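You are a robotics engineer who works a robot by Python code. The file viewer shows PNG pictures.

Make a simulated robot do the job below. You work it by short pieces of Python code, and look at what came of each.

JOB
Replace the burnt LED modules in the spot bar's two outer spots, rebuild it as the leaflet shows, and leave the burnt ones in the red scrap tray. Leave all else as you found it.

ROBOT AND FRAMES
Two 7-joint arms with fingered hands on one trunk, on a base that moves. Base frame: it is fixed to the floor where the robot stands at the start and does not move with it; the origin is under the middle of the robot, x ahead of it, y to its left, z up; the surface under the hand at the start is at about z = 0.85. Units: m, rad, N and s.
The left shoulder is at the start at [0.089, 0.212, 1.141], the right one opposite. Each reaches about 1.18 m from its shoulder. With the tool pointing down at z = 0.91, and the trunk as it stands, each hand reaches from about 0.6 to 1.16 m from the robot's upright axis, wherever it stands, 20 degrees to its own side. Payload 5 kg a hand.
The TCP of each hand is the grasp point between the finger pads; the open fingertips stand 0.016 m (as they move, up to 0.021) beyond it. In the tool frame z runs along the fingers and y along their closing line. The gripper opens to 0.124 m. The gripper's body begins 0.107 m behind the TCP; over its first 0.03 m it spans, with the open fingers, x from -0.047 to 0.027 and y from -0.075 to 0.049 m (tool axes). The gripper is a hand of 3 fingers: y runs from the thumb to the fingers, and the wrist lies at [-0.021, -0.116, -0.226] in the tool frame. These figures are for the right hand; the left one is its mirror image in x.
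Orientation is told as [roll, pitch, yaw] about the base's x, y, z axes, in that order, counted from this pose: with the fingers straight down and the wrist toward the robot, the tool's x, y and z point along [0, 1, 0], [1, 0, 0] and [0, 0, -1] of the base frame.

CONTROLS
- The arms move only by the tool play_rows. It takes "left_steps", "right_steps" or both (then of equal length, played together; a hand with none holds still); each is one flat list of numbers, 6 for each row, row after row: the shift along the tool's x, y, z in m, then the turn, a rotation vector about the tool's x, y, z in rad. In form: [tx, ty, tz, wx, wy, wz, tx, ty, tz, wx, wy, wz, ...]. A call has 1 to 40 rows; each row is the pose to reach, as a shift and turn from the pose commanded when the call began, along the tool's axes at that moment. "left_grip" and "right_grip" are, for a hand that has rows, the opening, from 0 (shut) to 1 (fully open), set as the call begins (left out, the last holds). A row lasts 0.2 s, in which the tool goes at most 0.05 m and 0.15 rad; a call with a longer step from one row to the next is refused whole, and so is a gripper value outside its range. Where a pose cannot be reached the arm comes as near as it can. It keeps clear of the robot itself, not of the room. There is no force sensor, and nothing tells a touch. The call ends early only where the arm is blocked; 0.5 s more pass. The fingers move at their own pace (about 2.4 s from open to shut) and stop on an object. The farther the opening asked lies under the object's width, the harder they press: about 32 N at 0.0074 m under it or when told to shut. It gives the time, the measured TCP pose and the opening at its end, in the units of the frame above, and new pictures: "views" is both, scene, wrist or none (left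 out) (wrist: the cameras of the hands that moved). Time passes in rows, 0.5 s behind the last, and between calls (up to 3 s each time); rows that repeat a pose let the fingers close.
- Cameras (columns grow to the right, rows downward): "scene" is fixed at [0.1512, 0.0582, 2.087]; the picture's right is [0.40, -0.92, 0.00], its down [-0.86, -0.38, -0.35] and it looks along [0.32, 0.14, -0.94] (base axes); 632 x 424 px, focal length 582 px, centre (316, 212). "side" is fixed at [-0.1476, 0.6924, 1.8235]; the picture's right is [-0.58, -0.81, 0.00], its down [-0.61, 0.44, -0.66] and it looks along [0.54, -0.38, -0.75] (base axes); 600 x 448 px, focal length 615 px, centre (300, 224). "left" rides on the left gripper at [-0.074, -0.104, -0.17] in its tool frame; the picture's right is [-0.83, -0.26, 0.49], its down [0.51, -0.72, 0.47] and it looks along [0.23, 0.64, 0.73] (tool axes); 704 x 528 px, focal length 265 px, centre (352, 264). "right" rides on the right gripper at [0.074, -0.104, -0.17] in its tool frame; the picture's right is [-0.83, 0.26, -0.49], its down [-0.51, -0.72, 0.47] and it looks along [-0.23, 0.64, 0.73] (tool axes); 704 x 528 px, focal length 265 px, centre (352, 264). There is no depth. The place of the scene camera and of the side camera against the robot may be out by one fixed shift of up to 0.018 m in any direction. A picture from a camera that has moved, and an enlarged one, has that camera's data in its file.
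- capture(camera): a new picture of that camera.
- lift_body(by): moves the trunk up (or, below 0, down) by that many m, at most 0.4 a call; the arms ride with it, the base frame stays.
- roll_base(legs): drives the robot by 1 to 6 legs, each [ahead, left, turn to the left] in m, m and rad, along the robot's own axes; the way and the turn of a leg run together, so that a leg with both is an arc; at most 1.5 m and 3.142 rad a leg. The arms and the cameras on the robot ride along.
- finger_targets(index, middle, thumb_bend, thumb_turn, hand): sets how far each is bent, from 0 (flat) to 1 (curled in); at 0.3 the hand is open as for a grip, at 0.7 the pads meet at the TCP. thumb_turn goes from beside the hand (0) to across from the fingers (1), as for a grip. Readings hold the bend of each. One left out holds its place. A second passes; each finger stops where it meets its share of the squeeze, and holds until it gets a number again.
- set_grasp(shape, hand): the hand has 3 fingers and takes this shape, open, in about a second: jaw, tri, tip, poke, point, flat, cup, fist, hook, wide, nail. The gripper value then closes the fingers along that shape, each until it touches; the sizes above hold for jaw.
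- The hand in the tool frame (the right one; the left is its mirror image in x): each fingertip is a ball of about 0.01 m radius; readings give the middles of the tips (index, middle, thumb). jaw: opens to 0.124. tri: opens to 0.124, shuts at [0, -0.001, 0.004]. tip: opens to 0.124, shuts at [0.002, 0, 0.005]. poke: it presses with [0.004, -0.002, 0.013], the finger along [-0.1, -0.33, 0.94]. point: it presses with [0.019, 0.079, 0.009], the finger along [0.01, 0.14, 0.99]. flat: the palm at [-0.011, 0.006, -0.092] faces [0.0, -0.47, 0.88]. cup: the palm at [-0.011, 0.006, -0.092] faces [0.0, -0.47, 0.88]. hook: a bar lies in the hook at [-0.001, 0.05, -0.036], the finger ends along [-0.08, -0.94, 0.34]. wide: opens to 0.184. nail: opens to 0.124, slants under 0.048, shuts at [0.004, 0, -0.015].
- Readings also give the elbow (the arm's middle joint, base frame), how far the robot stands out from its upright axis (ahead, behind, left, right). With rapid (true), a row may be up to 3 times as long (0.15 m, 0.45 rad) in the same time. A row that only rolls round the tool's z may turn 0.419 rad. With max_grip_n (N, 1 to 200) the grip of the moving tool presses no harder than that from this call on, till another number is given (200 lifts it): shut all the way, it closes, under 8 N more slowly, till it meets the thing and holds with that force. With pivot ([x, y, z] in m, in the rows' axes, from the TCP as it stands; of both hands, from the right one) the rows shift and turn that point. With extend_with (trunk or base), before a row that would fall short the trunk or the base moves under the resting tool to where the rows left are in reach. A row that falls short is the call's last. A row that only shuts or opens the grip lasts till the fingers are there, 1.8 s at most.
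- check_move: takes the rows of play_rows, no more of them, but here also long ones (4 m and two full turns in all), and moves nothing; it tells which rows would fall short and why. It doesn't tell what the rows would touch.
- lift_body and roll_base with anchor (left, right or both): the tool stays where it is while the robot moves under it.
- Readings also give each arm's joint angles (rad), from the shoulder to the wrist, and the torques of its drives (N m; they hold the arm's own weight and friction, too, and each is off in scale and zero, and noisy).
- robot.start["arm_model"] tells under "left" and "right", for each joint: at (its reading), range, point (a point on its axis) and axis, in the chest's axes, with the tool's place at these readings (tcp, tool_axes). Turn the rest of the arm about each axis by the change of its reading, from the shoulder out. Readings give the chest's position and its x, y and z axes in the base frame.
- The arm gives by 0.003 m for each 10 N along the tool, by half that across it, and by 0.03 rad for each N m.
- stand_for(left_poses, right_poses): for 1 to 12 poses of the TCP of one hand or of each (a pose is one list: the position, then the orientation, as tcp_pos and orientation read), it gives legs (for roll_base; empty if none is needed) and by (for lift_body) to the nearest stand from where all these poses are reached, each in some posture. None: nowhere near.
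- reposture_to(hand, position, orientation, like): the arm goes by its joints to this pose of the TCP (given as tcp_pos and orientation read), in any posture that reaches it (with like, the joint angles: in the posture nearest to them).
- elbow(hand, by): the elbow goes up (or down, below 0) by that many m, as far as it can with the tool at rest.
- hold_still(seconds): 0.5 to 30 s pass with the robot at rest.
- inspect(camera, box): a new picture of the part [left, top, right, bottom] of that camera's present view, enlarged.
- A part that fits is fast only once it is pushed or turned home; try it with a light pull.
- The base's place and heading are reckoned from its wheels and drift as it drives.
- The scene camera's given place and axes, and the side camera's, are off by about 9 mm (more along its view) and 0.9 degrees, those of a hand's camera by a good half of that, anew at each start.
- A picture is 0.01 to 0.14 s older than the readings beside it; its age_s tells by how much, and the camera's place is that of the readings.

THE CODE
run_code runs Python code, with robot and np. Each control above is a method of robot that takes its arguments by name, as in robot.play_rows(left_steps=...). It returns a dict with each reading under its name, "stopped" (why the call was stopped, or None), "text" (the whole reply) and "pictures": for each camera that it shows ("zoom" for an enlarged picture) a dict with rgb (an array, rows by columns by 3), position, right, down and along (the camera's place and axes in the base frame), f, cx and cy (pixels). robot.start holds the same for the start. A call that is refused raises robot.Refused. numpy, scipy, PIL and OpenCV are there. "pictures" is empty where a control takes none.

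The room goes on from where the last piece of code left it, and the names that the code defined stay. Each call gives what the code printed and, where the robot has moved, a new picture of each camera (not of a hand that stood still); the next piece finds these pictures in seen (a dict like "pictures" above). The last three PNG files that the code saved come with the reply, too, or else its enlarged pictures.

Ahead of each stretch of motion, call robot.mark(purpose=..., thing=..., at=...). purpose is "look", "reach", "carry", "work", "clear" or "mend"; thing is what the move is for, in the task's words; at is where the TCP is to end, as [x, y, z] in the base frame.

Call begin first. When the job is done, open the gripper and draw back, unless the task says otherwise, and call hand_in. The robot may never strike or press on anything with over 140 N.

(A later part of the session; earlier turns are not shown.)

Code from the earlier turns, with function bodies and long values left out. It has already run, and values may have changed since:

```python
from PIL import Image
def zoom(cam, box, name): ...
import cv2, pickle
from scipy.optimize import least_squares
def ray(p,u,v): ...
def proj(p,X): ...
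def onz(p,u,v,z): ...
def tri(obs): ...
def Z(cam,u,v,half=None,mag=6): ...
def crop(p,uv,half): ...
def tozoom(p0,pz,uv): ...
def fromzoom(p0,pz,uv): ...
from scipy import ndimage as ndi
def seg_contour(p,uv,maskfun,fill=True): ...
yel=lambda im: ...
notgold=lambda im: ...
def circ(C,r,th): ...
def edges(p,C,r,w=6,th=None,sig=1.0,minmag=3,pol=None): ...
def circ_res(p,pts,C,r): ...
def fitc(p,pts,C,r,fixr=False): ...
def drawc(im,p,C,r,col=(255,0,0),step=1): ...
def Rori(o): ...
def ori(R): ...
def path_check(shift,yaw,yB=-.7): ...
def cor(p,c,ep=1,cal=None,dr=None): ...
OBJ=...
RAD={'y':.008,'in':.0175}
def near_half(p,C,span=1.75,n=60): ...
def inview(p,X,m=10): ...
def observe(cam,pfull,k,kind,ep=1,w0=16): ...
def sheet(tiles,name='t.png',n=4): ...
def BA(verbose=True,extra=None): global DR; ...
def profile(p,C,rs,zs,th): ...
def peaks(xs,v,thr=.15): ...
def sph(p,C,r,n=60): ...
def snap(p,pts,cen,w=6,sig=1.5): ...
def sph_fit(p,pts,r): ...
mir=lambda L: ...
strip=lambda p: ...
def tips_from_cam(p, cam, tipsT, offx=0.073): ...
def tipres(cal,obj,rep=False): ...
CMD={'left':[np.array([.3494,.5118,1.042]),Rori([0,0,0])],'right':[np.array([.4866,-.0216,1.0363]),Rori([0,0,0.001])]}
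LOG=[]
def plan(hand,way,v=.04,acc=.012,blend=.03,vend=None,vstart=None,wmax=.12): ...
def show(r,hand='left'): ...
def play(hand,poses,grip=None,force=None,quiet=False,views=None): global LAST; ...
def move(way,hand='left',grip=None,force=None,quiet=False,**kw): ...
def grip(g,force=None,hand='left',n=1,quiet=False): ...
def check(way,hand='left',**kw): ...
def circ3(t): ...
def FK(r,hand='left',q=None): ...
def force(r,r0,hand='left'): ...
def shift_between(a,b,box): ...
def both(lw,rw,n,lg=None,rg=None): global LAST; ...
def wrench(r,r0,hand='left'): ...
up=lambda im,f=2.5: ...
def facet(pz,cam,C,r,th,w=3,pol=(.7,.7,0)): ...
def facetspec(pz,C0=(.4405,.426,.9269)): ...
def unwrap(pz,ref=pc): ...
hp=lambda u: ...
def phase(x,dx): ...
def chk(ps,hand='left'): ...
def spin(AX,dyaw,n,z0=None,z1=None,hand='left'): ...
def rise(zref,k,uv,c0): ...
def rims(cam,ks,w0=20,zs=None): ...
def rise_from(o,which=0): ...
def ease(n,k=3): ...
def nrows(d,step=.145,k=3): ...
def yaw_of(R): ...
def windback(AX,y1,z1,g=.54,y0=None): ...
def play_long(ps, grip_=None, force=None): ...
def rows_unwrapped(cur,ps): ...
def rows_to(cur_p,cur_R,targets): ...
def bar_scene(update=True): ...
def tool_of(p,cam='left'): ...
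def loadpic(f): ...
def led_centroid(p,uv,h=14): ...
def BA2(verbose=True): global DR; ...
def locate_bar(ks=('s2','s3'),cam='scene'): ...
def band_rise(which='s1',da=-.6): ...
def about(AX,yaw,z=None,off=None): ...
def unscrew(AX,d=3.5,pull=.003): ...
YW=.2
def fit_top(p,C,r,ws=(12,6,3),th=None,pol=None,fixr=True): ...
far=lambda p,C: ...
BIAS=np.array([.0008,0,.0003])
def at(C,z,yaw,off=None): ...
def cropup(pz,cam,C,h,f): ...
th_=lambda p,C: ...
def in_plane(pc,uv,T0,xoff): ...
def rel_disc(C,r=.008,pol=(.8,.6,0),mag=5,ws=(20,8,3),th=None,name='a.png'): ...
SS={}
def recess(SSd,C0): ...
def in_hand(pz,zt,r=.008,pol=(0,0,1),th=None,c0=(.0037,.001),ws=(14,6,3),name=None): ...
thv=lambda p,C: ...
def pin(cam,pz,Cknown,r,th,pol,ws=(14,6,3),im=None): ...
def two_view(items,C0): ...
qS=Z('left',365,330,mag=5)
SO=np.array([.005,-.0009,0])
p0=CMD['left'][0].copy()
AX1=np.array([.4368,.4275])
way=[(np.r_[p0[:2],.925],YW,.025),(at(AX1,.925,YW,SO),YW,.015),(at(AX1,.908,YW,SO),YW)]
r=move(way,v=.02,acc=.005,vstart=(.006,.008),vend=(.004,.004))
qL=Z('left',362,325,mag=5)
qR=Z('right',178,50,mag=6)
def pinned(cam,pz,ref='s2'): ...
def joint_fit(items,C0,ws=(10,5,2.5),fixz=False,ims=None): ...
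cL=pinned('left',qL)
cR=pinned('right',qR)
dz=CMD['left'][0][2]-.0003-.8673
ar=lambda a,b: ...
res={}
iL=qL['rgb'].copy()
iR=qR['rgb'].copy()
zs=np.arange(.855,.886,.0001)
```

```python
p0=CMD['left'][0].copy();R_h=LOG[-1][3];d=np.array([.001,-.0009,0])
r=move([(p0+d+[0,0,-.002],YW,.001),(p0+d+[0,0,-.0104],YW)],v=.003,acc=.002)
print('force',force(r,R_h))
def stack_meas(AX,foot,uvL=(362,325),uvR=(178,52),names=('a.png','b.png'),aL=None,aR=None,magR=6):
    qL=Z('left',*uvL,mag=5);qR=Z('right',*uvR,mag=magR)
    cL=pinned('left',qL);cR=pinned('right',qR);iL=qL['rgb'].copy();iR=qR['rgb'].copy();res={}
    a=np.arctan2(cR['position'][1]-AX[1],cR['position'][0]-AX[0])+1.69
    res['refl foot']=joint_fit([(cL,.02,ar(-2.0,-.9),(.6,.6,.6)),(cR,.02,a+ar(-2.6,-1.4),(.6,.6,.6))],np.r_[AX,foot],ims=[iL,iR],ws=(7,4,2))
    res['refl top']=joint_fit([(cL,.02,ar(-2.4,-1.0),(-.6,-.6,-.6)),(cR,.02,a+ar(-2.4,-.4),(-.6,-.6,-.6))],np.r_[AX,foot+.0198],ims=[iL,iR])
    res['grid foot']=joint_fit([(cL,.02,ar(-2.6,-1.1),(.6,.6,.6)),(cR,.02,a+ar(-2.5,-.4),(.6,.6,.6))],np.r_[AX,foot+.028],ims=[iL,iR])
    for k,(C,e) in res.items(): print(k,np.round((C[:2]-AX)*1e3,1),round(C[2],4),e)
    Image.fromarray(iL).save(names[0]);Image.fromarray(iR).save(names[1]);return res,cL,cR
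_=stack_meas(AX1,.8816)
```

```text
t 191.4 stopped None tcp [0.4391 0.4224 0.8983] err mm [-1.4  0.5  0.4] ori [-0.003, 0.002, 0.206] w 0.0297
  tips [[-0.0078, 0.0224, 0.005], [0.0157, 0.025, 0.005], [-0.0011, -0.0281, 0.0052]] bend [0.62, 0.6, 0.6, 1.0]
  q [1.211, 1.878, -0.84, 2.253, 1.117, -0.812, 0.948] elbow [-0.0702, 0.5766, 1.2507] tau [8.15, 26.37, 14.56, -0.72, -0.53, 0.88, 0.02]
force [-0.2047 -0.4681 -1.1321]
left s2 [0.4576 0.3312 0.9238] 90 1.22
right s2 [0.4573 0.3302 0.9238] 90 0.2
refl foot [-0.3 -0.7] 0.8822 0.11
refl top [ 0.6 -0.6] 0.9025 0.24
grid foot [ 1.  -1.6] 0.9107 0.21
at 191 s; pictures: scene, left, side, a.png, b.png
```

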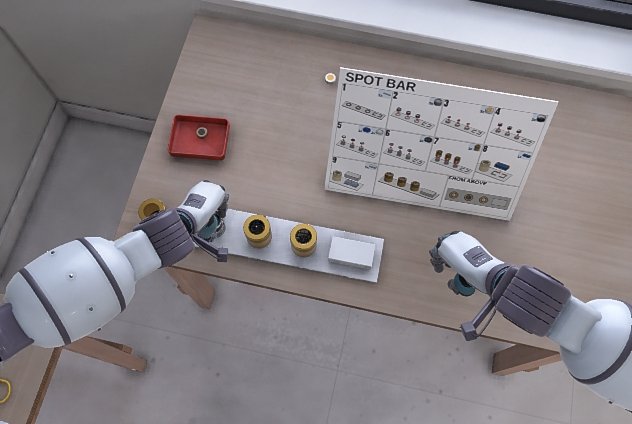

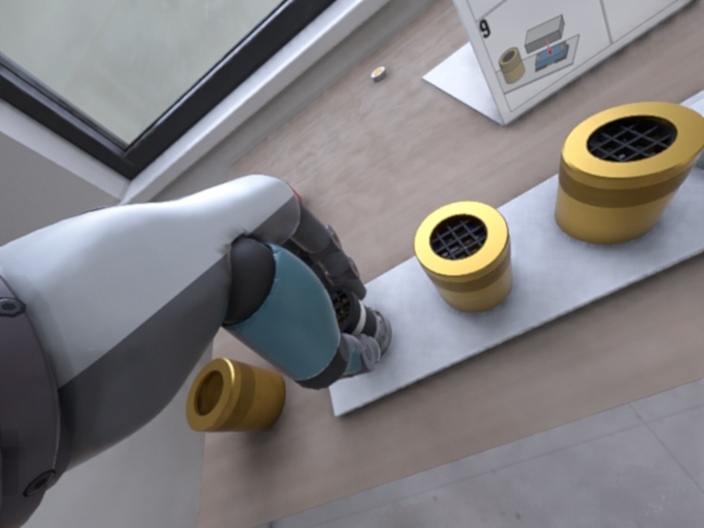

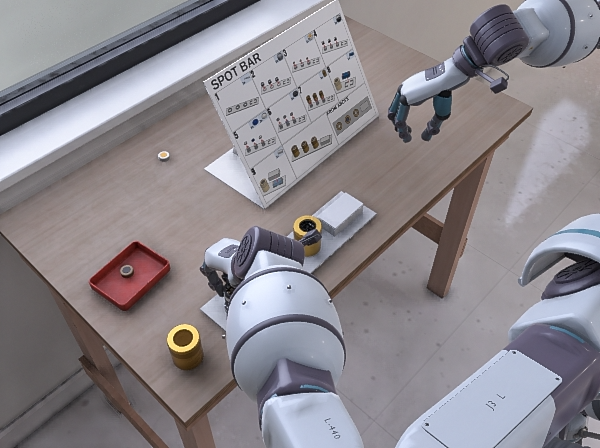

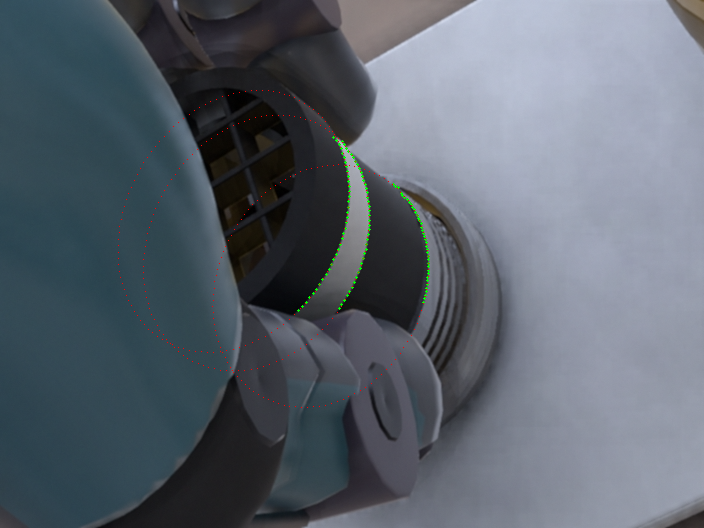

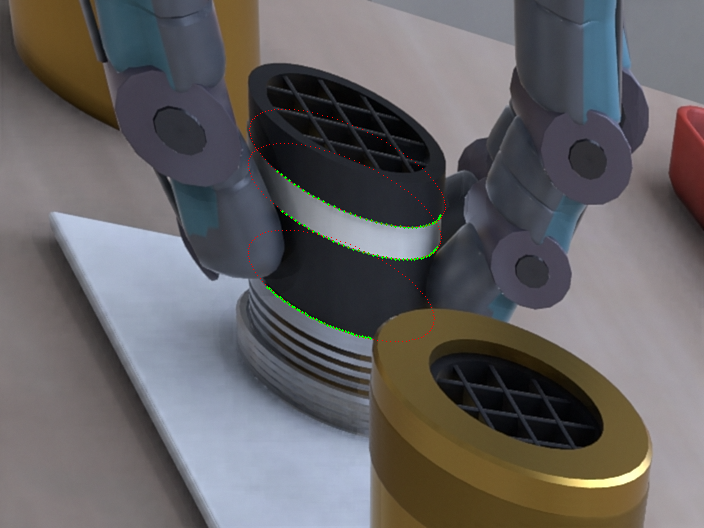

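```python
def pinned(cam,pz,ref='s2'):
    pf=robot.capture(camera=cam)['pictures'][cam];best=None
    for w0 in(10,18,28):
        import io,contextlib
        with contextlib.redirect_stdout(io.StringIO()): o=observe(cam,pf,ref,'in',w0=w0)
        e=np.median(abs(circ_res(cor(o['p'],cam),o['pts'],o['C'],RAD['in'])))
        if best is None or e<best[0]: best=(e,o)
        if e<.4 and len(o['pts'])>80: break
    e,o=best;d=OBJ[ref]-o['C'];print('pin',cam,np.round(d*1e3,1),round(e,2))
    pc=cor(pz,cam);pc['position']=pc['position']+d+(np.array(pf['position'])-np.array(pz['position']));return pc
res,cL,cR=stack_meas(AX1,.8816)
C,e=joint_fit([(cL,.02,ar(-2.1,-1.0),None),(cR,.02,ar(-3.0,-1.6),None)],np.r_[AX1,.877],ws=(4,3,2));print('sink',np.round((C[:2]-AX1)*1e3,1),C[2],e)
```

```text
pin left [ 0.4 -1.3  0. ] 1.09
pin right [ 0.7 -0.3  0. ] 0.21
refl foot [-0.3 -0.7] 0.8822 0.11
refl top [ 0.6 -0.6] 0.9025 0.24
grid foot [ 1.  -1.6] 0.9107 0.2
sink [-0.4 -0.6] 0.8775994240650475 0.11
at 191 s; pictures: a.png, b.png
```

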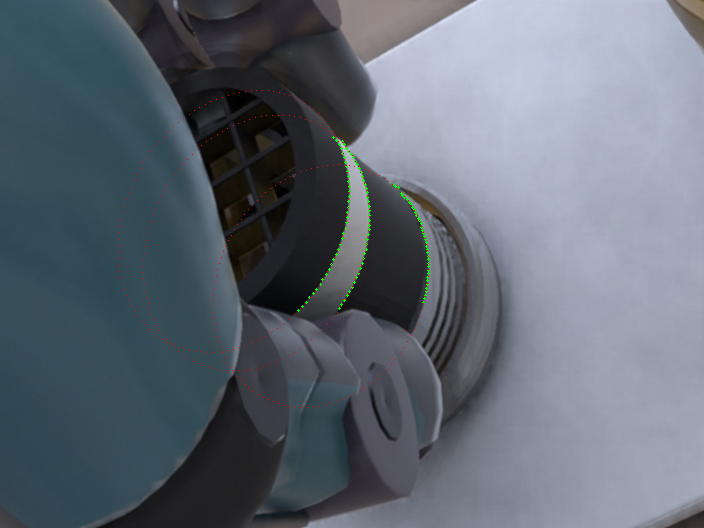

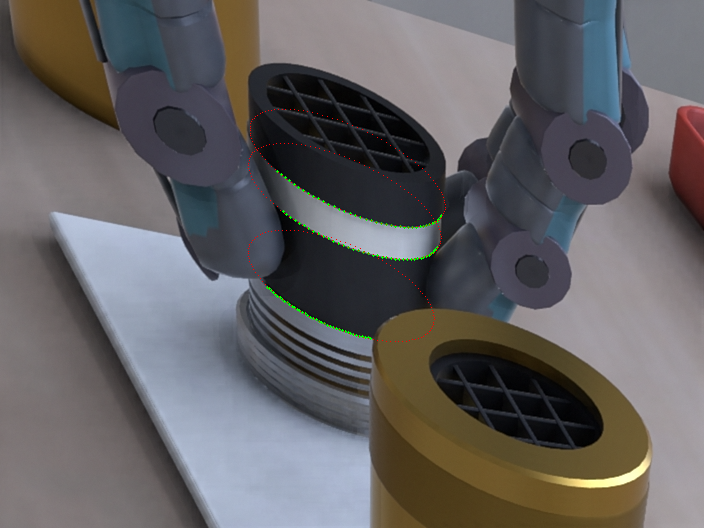

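```python
p0=CMD['left'][0].copy()
r=play('left',[(p0+[-.0008,.0005,0],CMD['left'][1])]*2,quiet=True)
res,cL,cR=stack_meas(AX1,.8816)
C,e=joint_fit([(cL,.02,ar(-2.1,-1.0),None),(cR,.02,ar(-3.0,-1.6),None)],np.r_[AX1,.877],ws=(4,3,2));print('sink',np.round((C[:2]-AX1)*1e3,1),C[2],e)
```

```text
pin left [ 0.4 -1.3  0. ] 1.05
pin right [ 0.8 -0.1  0. ] 0.23
refl foot [-0.3 -0.7] 0.8822 0.18
refl top [ 0.5 -0.5] 0.9023 0.25
grid foot [ 0.9 -1.5] 0.9105 0.17
sink [-0.4 -0.6] 0.8775547387213597 0.1
at 192 s; pictures: scene, side, a.png, b.png
```

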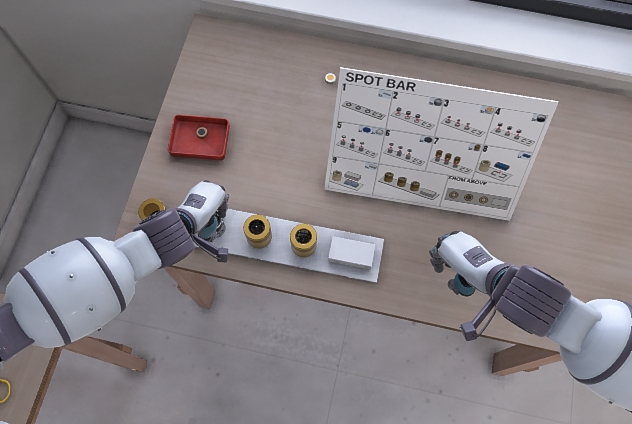

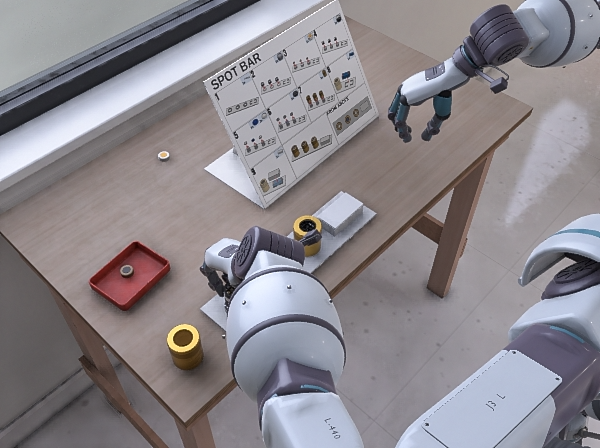

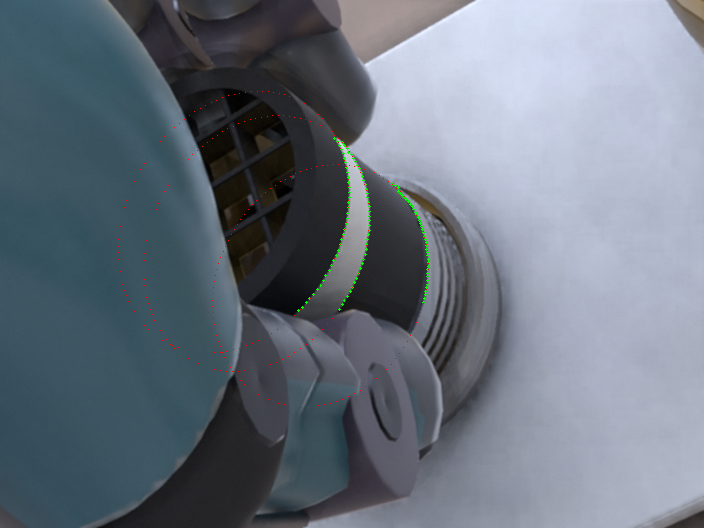

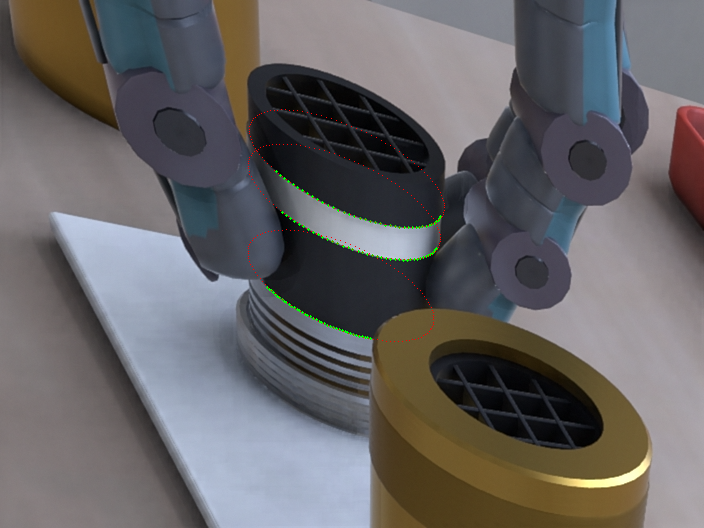

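```python
p0=CMD['left'][0].copy()
r=play('left',[(p0+[-.0009,.0006,0],CMD['left'][1])]*2,quiet=True)
res,cL,cR=stack_meas(AX1,.8816)
C,e=joint_fit([(cL,.02,ar(-2.1,-1.0),None),(cR,.02,ar(-3.0,-1.6),None)],np.r_[AX1,.877],ws=(4,3,2));print('sink',np.round((C[:2]-AX1)*1e3,1),C[2],e)
```

```text
pin left [-0.4 -0.4  0. ] 0.21
pin right [ 0.7 -0.3  0. ] 0.23
refl foot [-0.4  0.2] 0.8817 0.07
refl top [-0.8  0.8] 0.902 0.24
grid foot [-0.3 -0.1] 0.9102 0.2
sink [-0.3  0.2] 0.8770859254347945 0.04
at 192 s; pictures: scene, side, a.png, b.png
```

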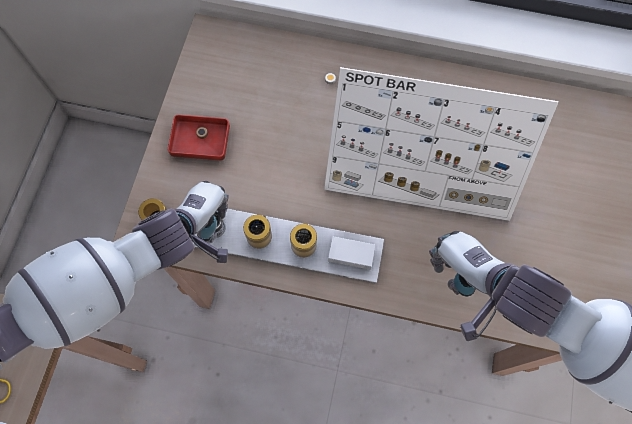

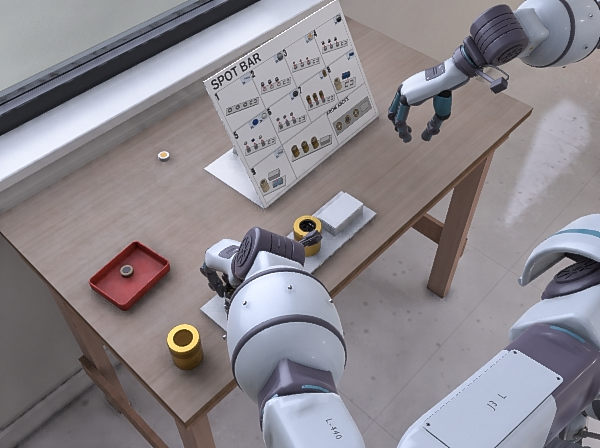

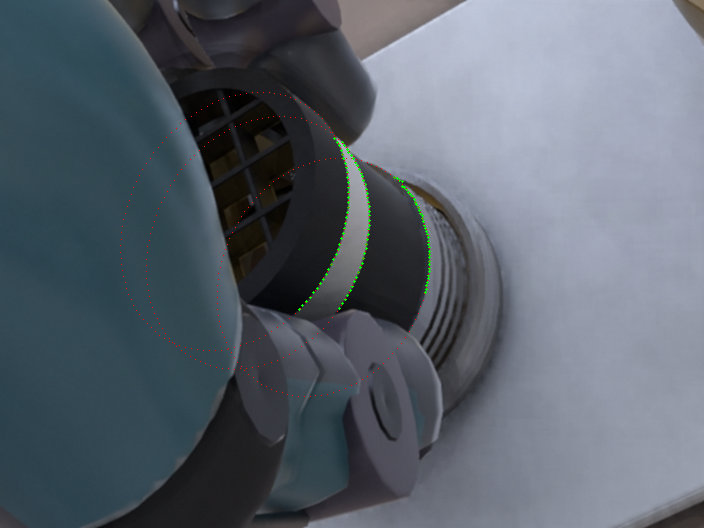

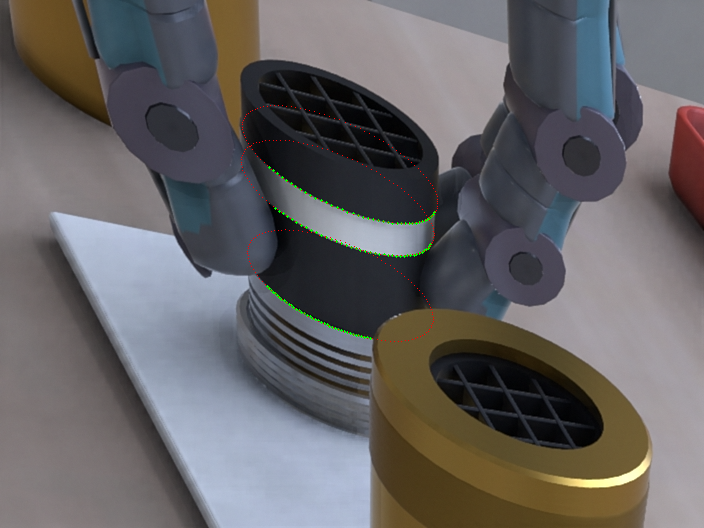

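```python
pf=robot.capture(camera='side')['pictures']['side']
OBJ['slv']=np.array([.405,.552,.9176]);o=observe('side',pf,'slv','in',w0=14);SL=o['C'].copy()
YP=1.1
p0=CMD['left'][0].copy()
robot.mark(purpose='clear',thing='reflector with lens and grid on the left outer spot',at=[float(p0[0]),float(p0[1]),.96])
r=grip(.6,n=1,quiet=True)
robot.mark(purpose='reach',thing='sleeve of the left outer spot',at=at(SL,.905,YP).tolist())
way=[(np.r_[p0[:2],.96],YW,.012),(at(SL,.96,YP),YP,.012),(at(SL,.945,YP),YP)]
print(check(way+[(at(SL,.905,YP),YP),(at(SL,1.0,YP),YP),(at(AX1,1.0,2.1),2.1),(at(AX1,.91,2.1),2.1)]))
r=move(way,v=.035,vstart=(.01,.03),wmax=.14)
qR=Z('right',178,52,mag=6);Image.fromarray(qR['rgb']).save('b.png')
C=rel_disc(SL,r=.01733,pol=(.7,.7,0),th=lambda p,C:YP+np.linspace(-2.6,.6,50),ws=(16,8,3))
pf=robot.capture(camera='scene')['pictures']['scene'];q=Z('scene',*proj(cor(pf,'scene'),np.r_[AX1,.9]),mag=7);Image.fromarray(q['rgb']).save('c.png')
```

```text
side slv [0.402  0.5526 0.9176] 90 0.03
every row is in reach
t 197.5 stopped None tcp [0.4054 0.5504 0.9432] err mm [-1.1 -0.2 -2.1] ori [0.0, -0.002, 1.097] w 0.0754
  tips [[-0.0087, 0.0462, 0.0052], [0.0165, 0.0468, 0.0049], [0.0001, -0.0489, 0.0042]] bend [0.46, 0.46, 0.46, 0.99]
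  q [1.187, 1.929, -0.747, 2.168, 1.084, -1.292, 1.628] elbow [-0.083, 0.5718, 1.2762] tau [8.35, 29.68, 14.85, -2.32, -1.18, 0.16, 0.01]
seen at [0.4041 0.5505 0.9176] fit 0.51 reading-cmd mm [0.1731 0.3674 0.4048]
at 197 s; pictures: scene, left, side, b.png, a.png, c.png
```

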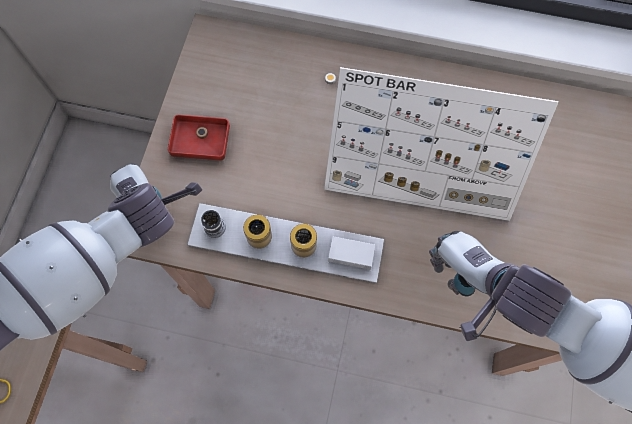

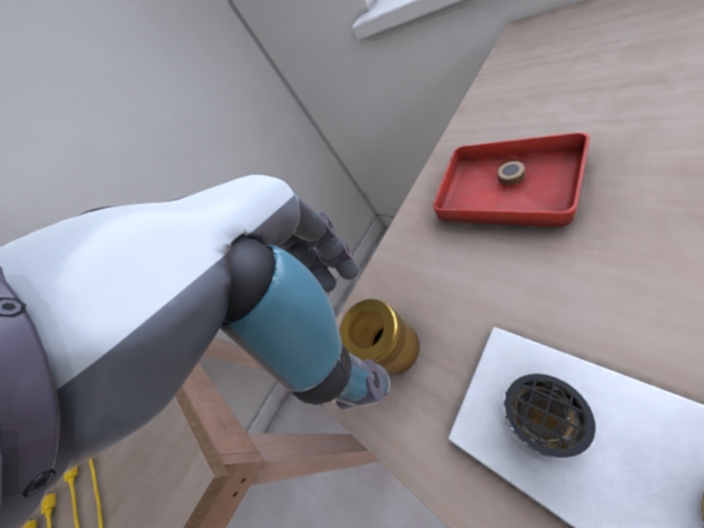

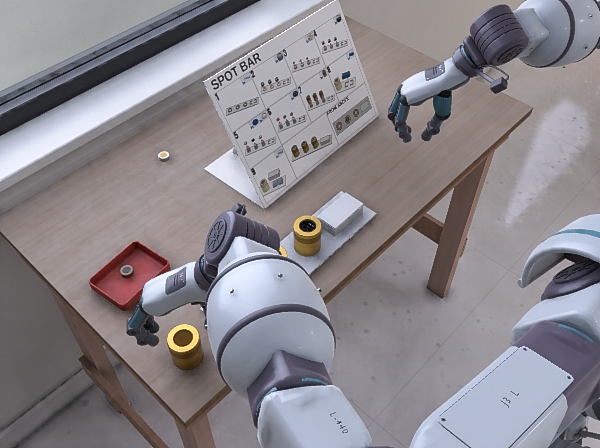

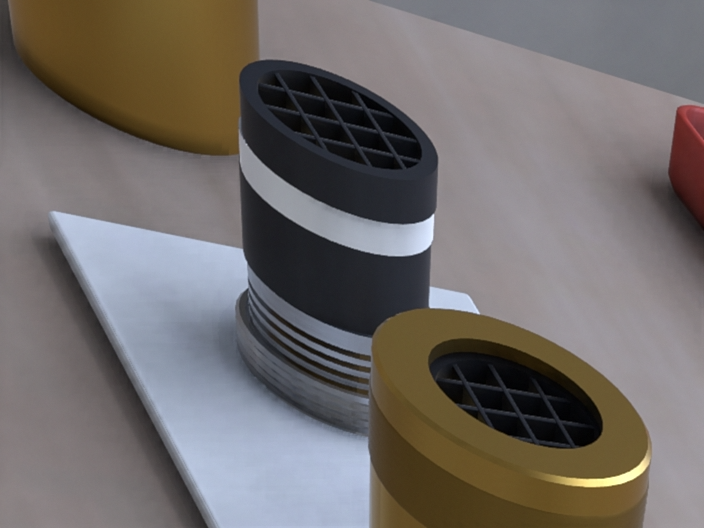

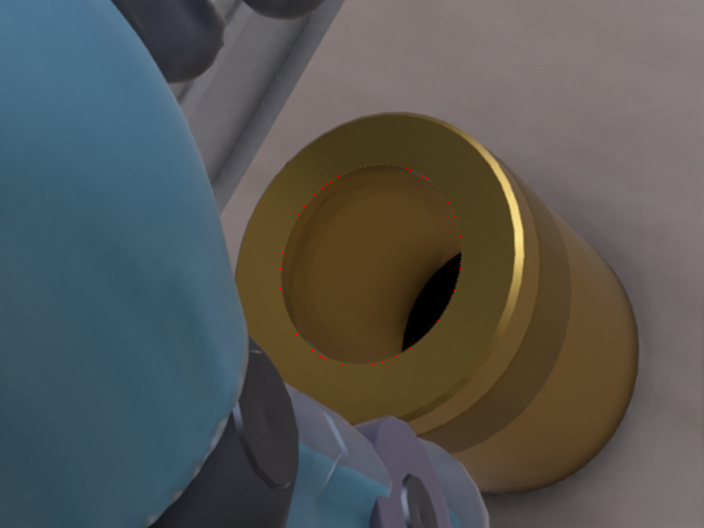

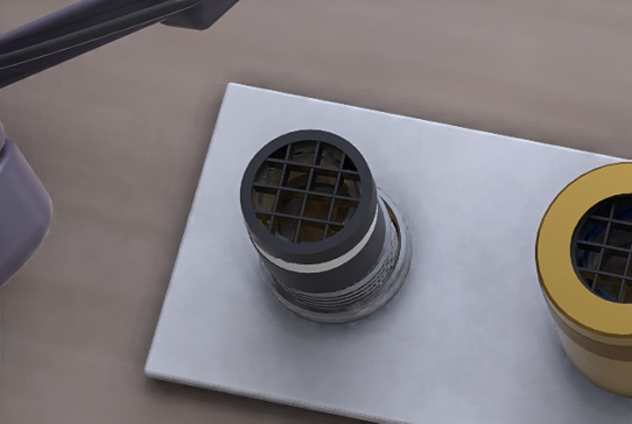

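```python
pf=robot.capture(camera='left')['pictures']['left'];t,R=tool_of(pf);d=(CMD['left'][0]-BIAS)-t
pz=cor(Z('left',*proj(cor(pf,'left'),SL-d),mag=5),'left');pz['position']=pz['position']+d
so=cor(o['p'],'side')
X,e=tri([(pz,*proj(pz,C)),(so,*proj(so,SL))]);print(X,e)
for z in(.851,.859,.862):
    print(z,[round(float(np.linalg.norm(onz(pz,*uv,z)[:2]-X[:2])),4) for uv in((402,345),(406,315),(420,288),(440,266),(458,254))])
zs=np.arange(.845,.92,.0001);print(peaks(zs,profile(pz,X,0*zs+.028,zs,near_half(pz,X,.1,9)+.5),.15))
sc=cor(q,'scene');a=fit_top(sc,np.r_[AX1,.9202],.02,th=far,pol=(.6,.6,.6));print('grid',(a[0][:2]-AX1)*1e3,a[2])
x=locate_bar()
```

```text
[0.4038 0.5522 0.9148] [array([0. , 0.4]), array([-0.2, -0.1])]
0.851 [0.0243, 0.0251, 0.0251, 0.0248, 0.0244]
0.859 [0.0203, 0.0207, 0.0205, 0.0204, 0.0204]
0.862 [0.0188, 0.019, 0.0188, 0.0188, 0.019]
[(0.8511, 4.3), (0.9133, 13.7), (0.917, 17.3)]
grid [-0.5985 -0.5583] 0.24703555973081381
scene s2 [0.458  0.3299 0.9238] 90 0.01
scene s3 [0.4791 0.2322 0.9237] 90 0.02
bar [0.4369 0.4275 0.9238] [0.4791 0.2322 0.9237] moved mm [-7.6193  0.1124  0.0263] [-3.3453  0.8963  0.    ]
at 197 s; pictures: 500_zoom.png, 502_zoom.png, 503_zoom.png
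```

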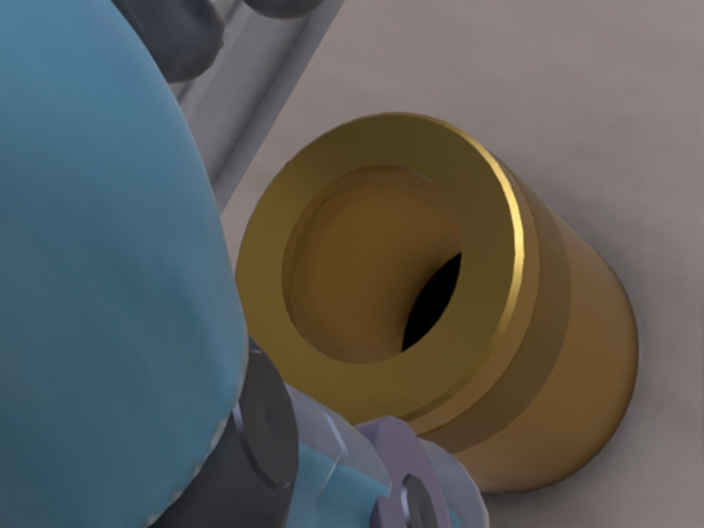

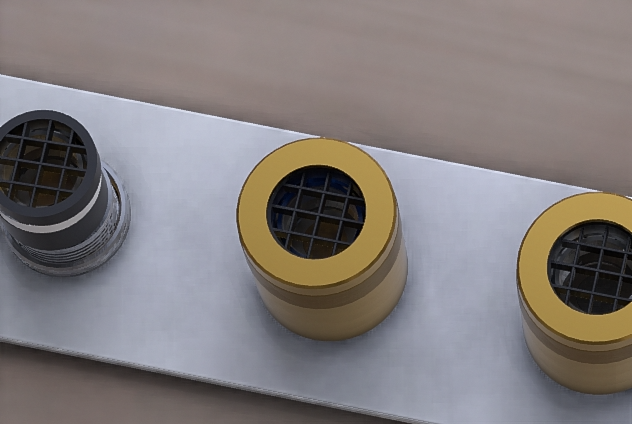

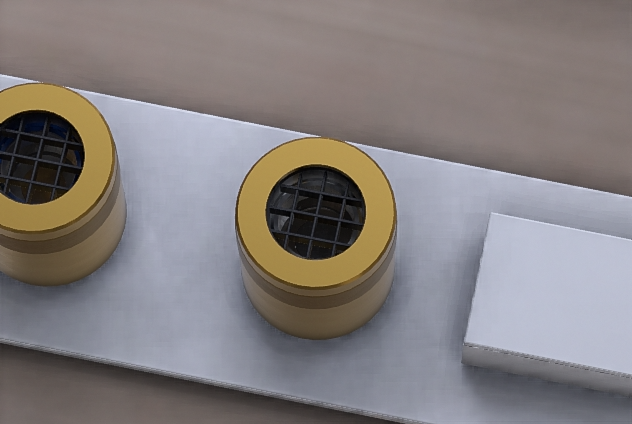

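```python
SL=X.copy()
r=move([(at(SL,.9015,YP),YP)],v=.018,quiet=True)
r=grip(0,force=25);print(circ3(r['left_fingertips']))
p0=CMD['left'][0].copy();Y0=2.1
robot.mark(purpose='carry',thing='sleeve of the left outer spot (back over the stack)',at=at(AX1,.917,Y0).tolist())
way=[(np.r_[p0[:2],.99],YP,.025),(at(AX1,.995,Y0),Y0,.008),(at(AX1,.98,Y0),Y0)]
r=move(way,v=.035,vstart=(.01,.01),wmax=.14)
qR=Z('right',178,45,mag=5);Image.fromarray(qR['rgb']).save('a.png')
qL=Z('left',380,345,mag=4);Image.fromarray(qL['rgb']).save('b.png')
```

```text
t 200.6 stopped None tcp [0.4066 0.5515 0.9011] err mm [-1.6  1.4 -0.7] ori [0.0, -0.004, 1.096] w 0.0455
  tips [[-0.0077, 0.0313, 0.0054], [0.0166, 0.0315, 0.0038], [0.0002, -0.0351, 0.0033]] bend [0.57, 0.56, 0.56, 1.0]
  q [1.176, 1.89, -0.822, 2.168, 0.997, -1.26, 1.684] elbow [-0.0711, 0.5741, 1.2594] tau [8.77, 29.27, 15.47, -1.73, -1.11, -0.03, 0.01]
(array([ 0.0047, -0.0009]), np.float64(0.034504007047136465))
t 204.9 stopped None tcp [0.4413 0.4291 0.9785] err mm [-0.  -0.3 -1.8] ori [0.0, -0.003, 2.103] w 0.0444
  tips [[-0.0083, 0.03, 0.0051], [0.0161, 0.0321, 0.005], [0.0011, -0.0354, 0.0031]] bend [0.57, 0.56, 0.57, 1.0]
  q [0.187, 2.194, 0.192, 2.03, 1.71, -1.686, 2.697] elbow [0.1214, 0.4942, 1.3913] tau [22.48, 24.96, 12.39, -5.49, -0.76, -1.18, 0.02]
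at 205 s; pictures: scene, left, side, a.png, b.png
```

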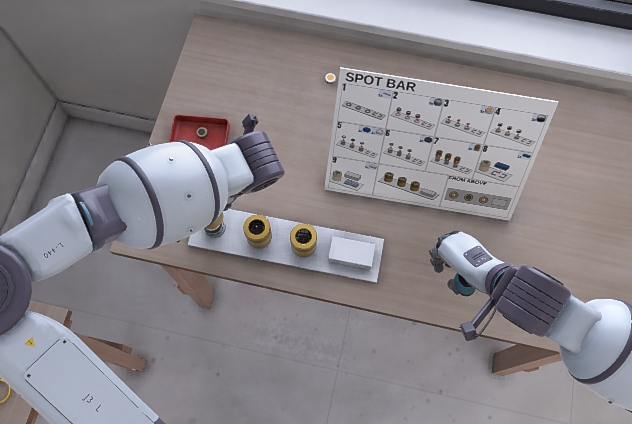

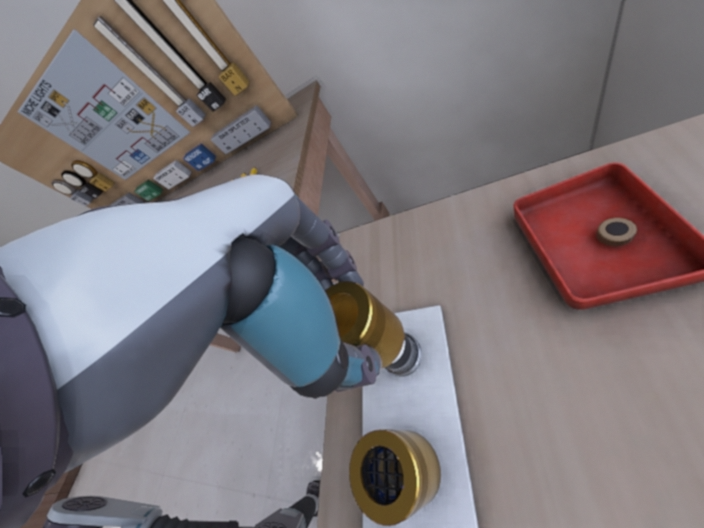

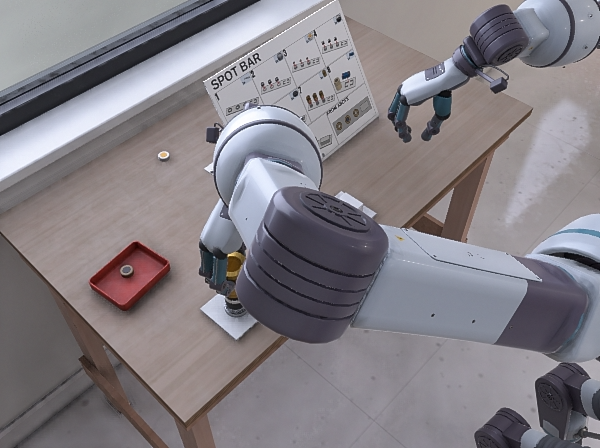

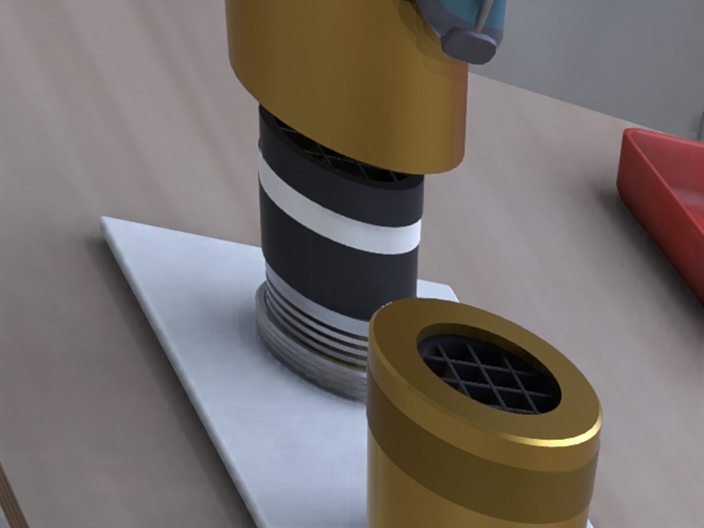

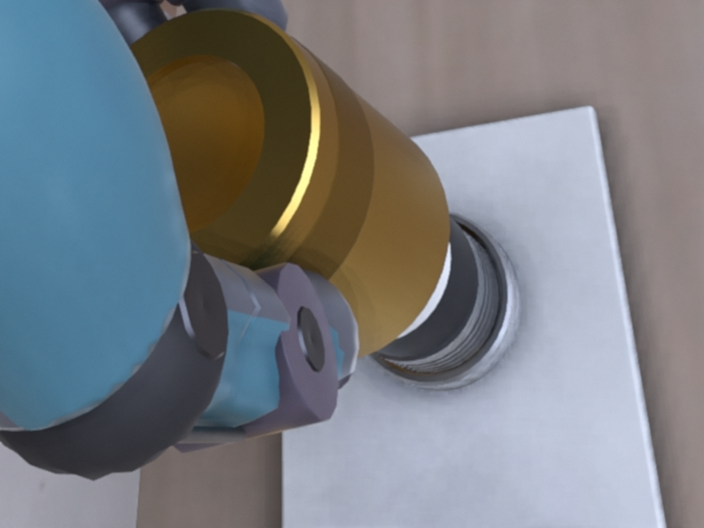

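```python
def cam_ang(pc,C): return np.arctan2(pc['position'][1]-C[1],pc['position'][0]-C[0])
def sleeve_meas(AX,zfoot,qL,qR,refl=True,rarc=(-1.2,1.2)):
    cL=cor(qL,'left');cR=pinned('right',qR);iL=qL['rgb'].copy();iR=qR['rgb'].copy();aL=cam_ang(cL,AX);aR=cam_ang(cR,AX)
    # pin the left camera on the threaded ring's outline
    return cL,cR,iL,iR,aL,aR
cL,cR,iL,iR,aL,aR=sleeve_meas(AX1,.929,qL,qR)
a=fit_top(cL,np.r_[AX1+[-.0005,.0003],.8817],.02,ws=(14,6,3),th=lambda p,C:aL+ar(-.5,1.2),pol=(.6,.6,.6));d=np.r_[AX1+[-.0005,.0003],.8817]-a[0];print('left pin',d*1e3,a[2]);
for u in a[3]: cv2.circle(iL,(int(u[0]),int(u[1])),1,(0,0,255),-1)
cL['position']=cL['position']+d
C,e=joint_fit([(cL,.028,aL+ar(-.3,1.3),(-.7,-.3,.7)),(cR,.028,aR+ar(-1.3,1.3),(-.7,-.3,.7))],np.r_[AX1,.929],ws=(14,6,3),ims=[iL,iR]);print('foot',np.round((C[:2]-AX1)*1e3,1),C[2],e)
C2,e=joint_fit([(cL,.028,aL+ar(0,1.3),(.7,.7,0))],np.r_[AX1,C[2]+.040],ws=(14,6,3),ims=[iL],fixz=True);print('band',np.round((C2[:2]-AX1)*1e3,1),C2[2],e)
Image.fromarray(iL).save('a.png');Image.fromarray(iR).save('b.png')
```

```text
pin right [ 0.8 -0.4  0. ] 0.23
left pin [-0.0662 -1.8848  0.    ] 0.10339214454413126
foot [ 1.9 -1.1] 0.9300067894560237 1.0
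band [1.1 0.3] 0.9700067894560237 0.24
at 205 s; pictures: a.png, b.png
```

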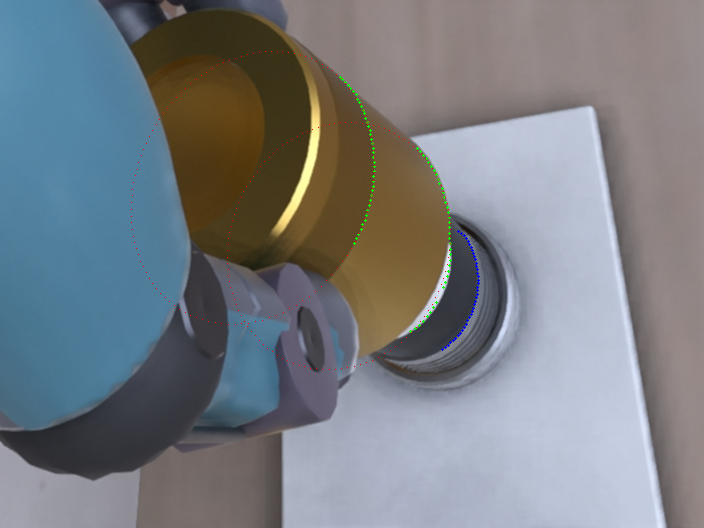

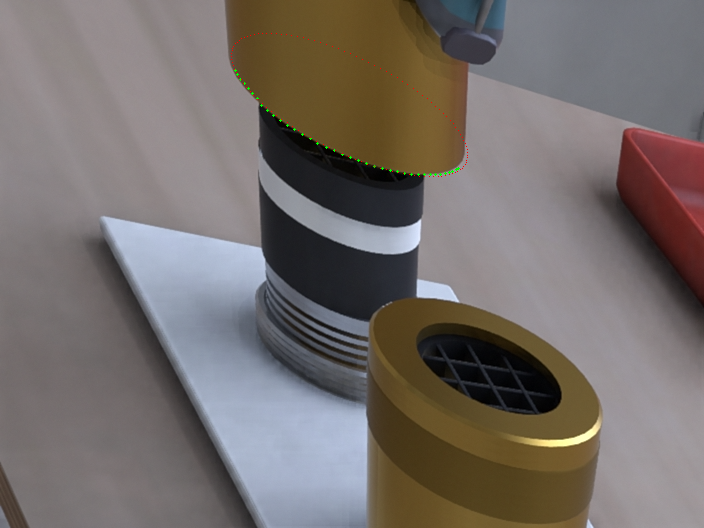

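```python
p0=CMD['left'][0].copy();R_h=LOG[-1][3]
r=move([(p0+[-.0013,0,-.006],Y0,.002),(np.r_[p0[:2]+[-.0013,0],.923],Y0)],v=.012,acc=.005)
def sleeve_low(AX,zf,uvR=(178,62),arcR=(-1.3,.0),magR=6):
    qR=Z('right',*uvR,mag=magR);qL=Z('left',380,345,mag=5)
    cL=cor(qL,'left');cR=pinned('right',qR);iL=qL['rgb'].copy();iR=qR['rgb'].copy();aL=cam_ang(cL,AX);aR=cam_ang(cR,AX)
    C,e=joint_fit([(cR,.028,aR+ar(*arcR),(-.7,-.3,.7))],np.r_[AX,zf],ws=(14,6,3),ims=[iR],fixz=True);print('foot by right cam',np.round((C[:2]-AX)*1e3,1),C[2],e)
    C,e=joint_fit([(cR,.028,aR+ar(-1.3,.2),(.7,.7,0))],np.r_[AX,zf+.04],ws=(14,6,3),ims=[iR]);print('band by right cam',np.round((C[:2]-AX)*1e3,1),C[2],e)
    Image.fromarray(iL).save('a.png');Image.fromarray(iR).save('b.png');return cL,cR
cL,cR=sleeve_low(AX1,.873)
```

```text
t 206.7 stopped None tcp [0.4383 0.4303 0.9236] err mm [-1.7  0.9  0.6] ori [0.0, -0.003, 2.103] w 0.0444
  tips [[-0.0083, 0.03, 0.0051], [0.0161, 0.0321, 0.005], [0.0011, -0.0354, 0.0031]] bend [0.57, 0.56, 0.57, 1.0]
  q [0.087, 2.182, 0.187, 2.046, 1.658, -1.611, 2.758] elbow [0.141, 0.5034, 1.3703] tau [22.58, 24.04, 12.45, -4.97, -0.67, -1.12, 0.02]
pin right [ 0.8 -0.3  0. ] 0.22
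foot by right cam [-0.6 -1.6] 0.873 0.24
band by right cam [-0.9  5.7] 0.9093244370490166 0.16
at 207 s; pictures: scene, left, side, a.png, b.png
```

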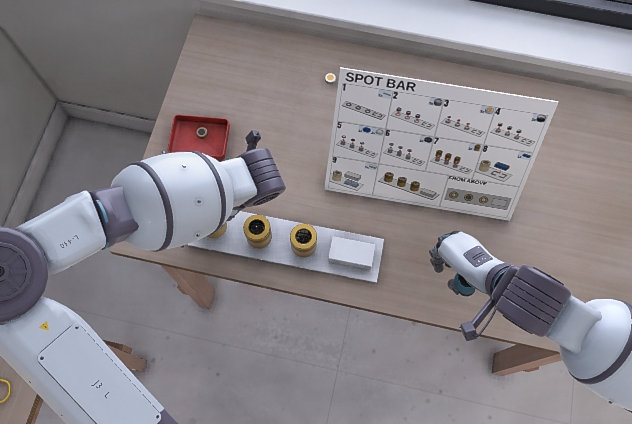

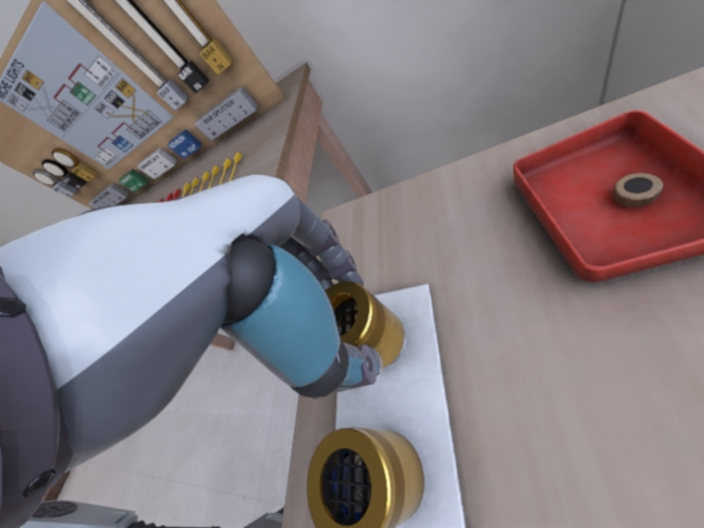

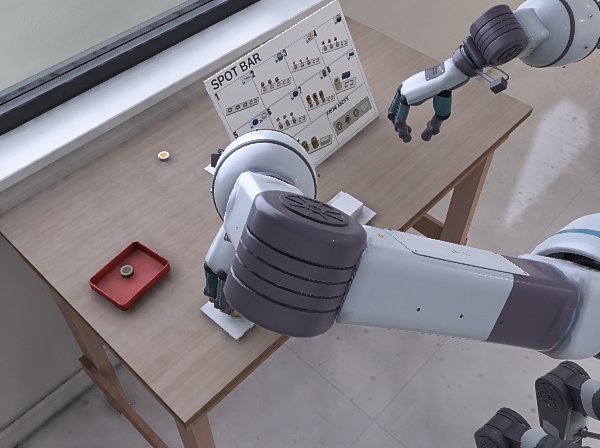

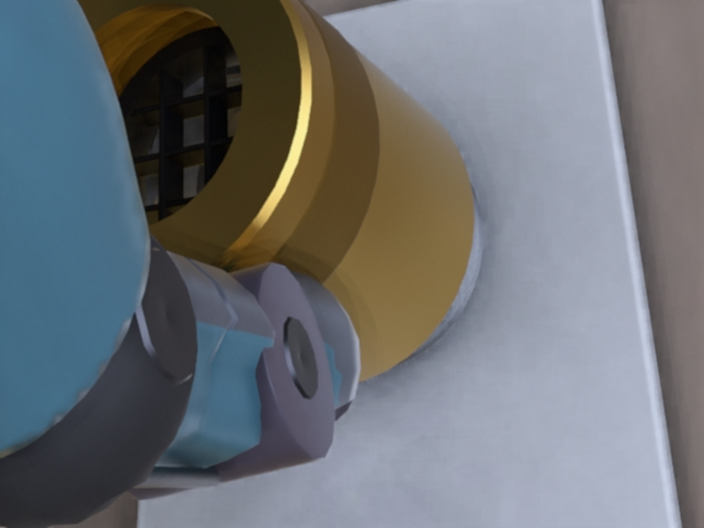

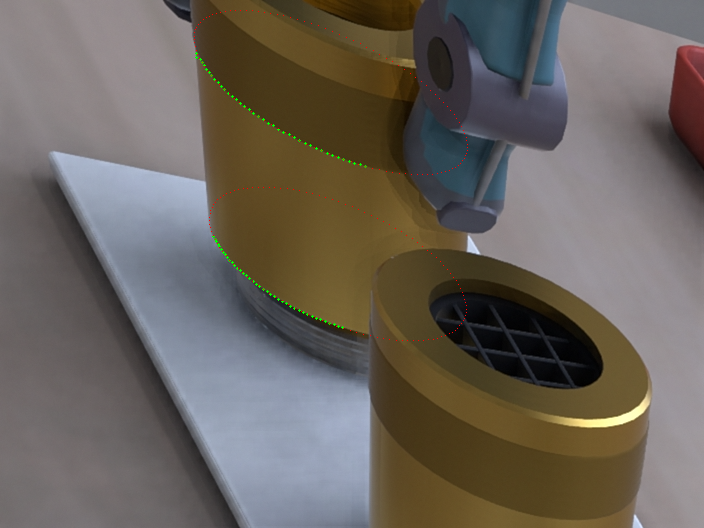

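```python
iL=cL['rgb'].copy();aL=cam_ang(cL,AX1)
# plate edges seen by the fixed scene camera give the plate's corner relative to the spot's axis
pf=robot.capture(camera='scene')['pictures']['scene']
def line_pts(pc,A,B,w=10,n=40):
    im=cv2.GaussianBlur(pc['rgb'].astype(np.float32),(0,0),1)@np.array([0,.3,.7],np.float32);out=[];A=np.array(A,float);B=np.array(B,float);nn=np.array([B[1]-A[1],A[0]-B[0]]);nn/=np.linalg.norm(nn);ss=np.arange(-w,w,.25)
    for t in np.linspace(0,1,n):
        q_=A+(B-A)*t+ss[:,None]*nn-.5;v=ndi.map_coordinates(im,[q_[:,1],q_[:,0]],order=1);out.append(q_[np.abs(np.gradient(ndi.gaussian_filter1d(v,2))).argmax()]+.5)
    return np.array(out)
ub=(OBJ['s3']-OBJ['s2'])[:2];ub/=np.linalg.norm(ub);un=np.array([-ub[1],ub[0]])
qq=Z('left',400,335,mag=3.5);c2=cor(qq,'left');Image.fromarray(qq['rgb']).save('a.png')
print('corner px',proj(c2,np.r_[AX1-.045*ub+.048*un,.858]),ub,un)
sc=SS['scene'];Image.fromarray(sc['rgb']).save('b.png')
```

```text
corner px [440.3485 107.7242] [ 0.2111 -0.9775] [0.9775 0.2111]
at 207 s; pictures: a.png, b.png
```

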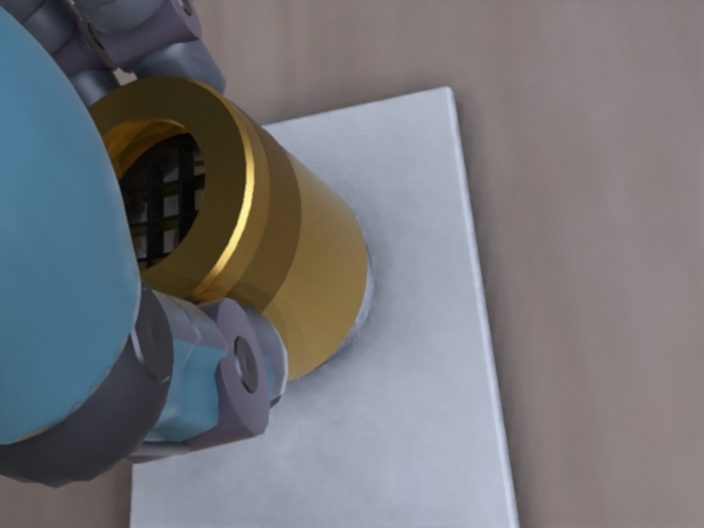

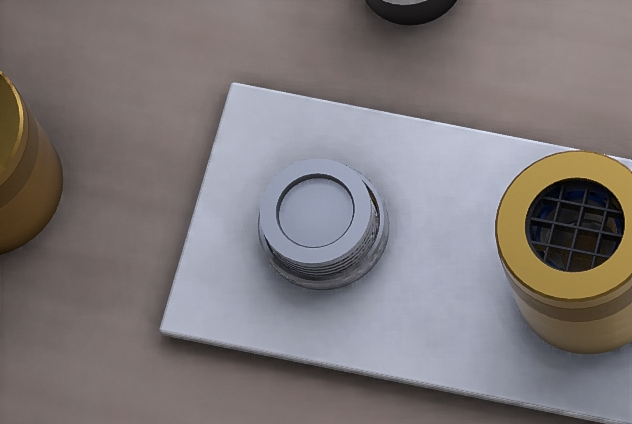

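```python
def corner(pc,l1,l2,z=.8575):
    Ls=[]
    for A,B in(l1,l2):
        P=np.array([onz(pc,*u,z)[:2] for u in line_pts(pc,A,B,6)]);c=P.mean(0);d=np.linalg.svd(P-c)[2][0];Ls.append((c,d))
    t=np.linalg.solve(np.stack([Ls[0][1],-Ls[1][1]],1),Ls[1][0]-Ls[0][0]);return Ls[0][0]+t[0]*Ls[0][1]
cs=corner(sc,((245,85),(480,128)),((229,95),(168,305)));cl=corner(c2,((440,89),(290,120)),((455,105),(505,450)));print(cs,cl,(cs-AX1)@ub,(cs-AX1)@un)
c2['position']=c2['position']+np.r_[cs-cl,0];i2=qq['rgb'].copy();iR=cR['rgb'].copy();aL=cam_ang(c2,AX1);aR=cam_ang(cR,AX1)
for nm,z,pol,al in(('foot',.8725,(-.7,-.3,.7),ar(-.3,1.2)),('band',.9125,(.7,.7,0),ar(0,1.2))):
    C,e=joint_fit([(c2,.028,aL+al,pol),(cR,.028,aR+ar(-1.3,0),pol)],np.r_[AX1,z],ws=(10,5,2.5),ims=[i2,iR]);print(nm,np.round((C[:2]-AX1)*1e3,1),C[2],e)
Image.fromarray(i2).save('a.png')
```

```text
[0.4754 0.4864] [0.4768 0.4887] -0.04943494300019108 0.050171553773989214
foot [-1.4 -1.3] 0.8732900199184214 0.5
band [-2.  -1.2] 0.9130825462265394 0.33
at 207 s; pictures: a.png
```

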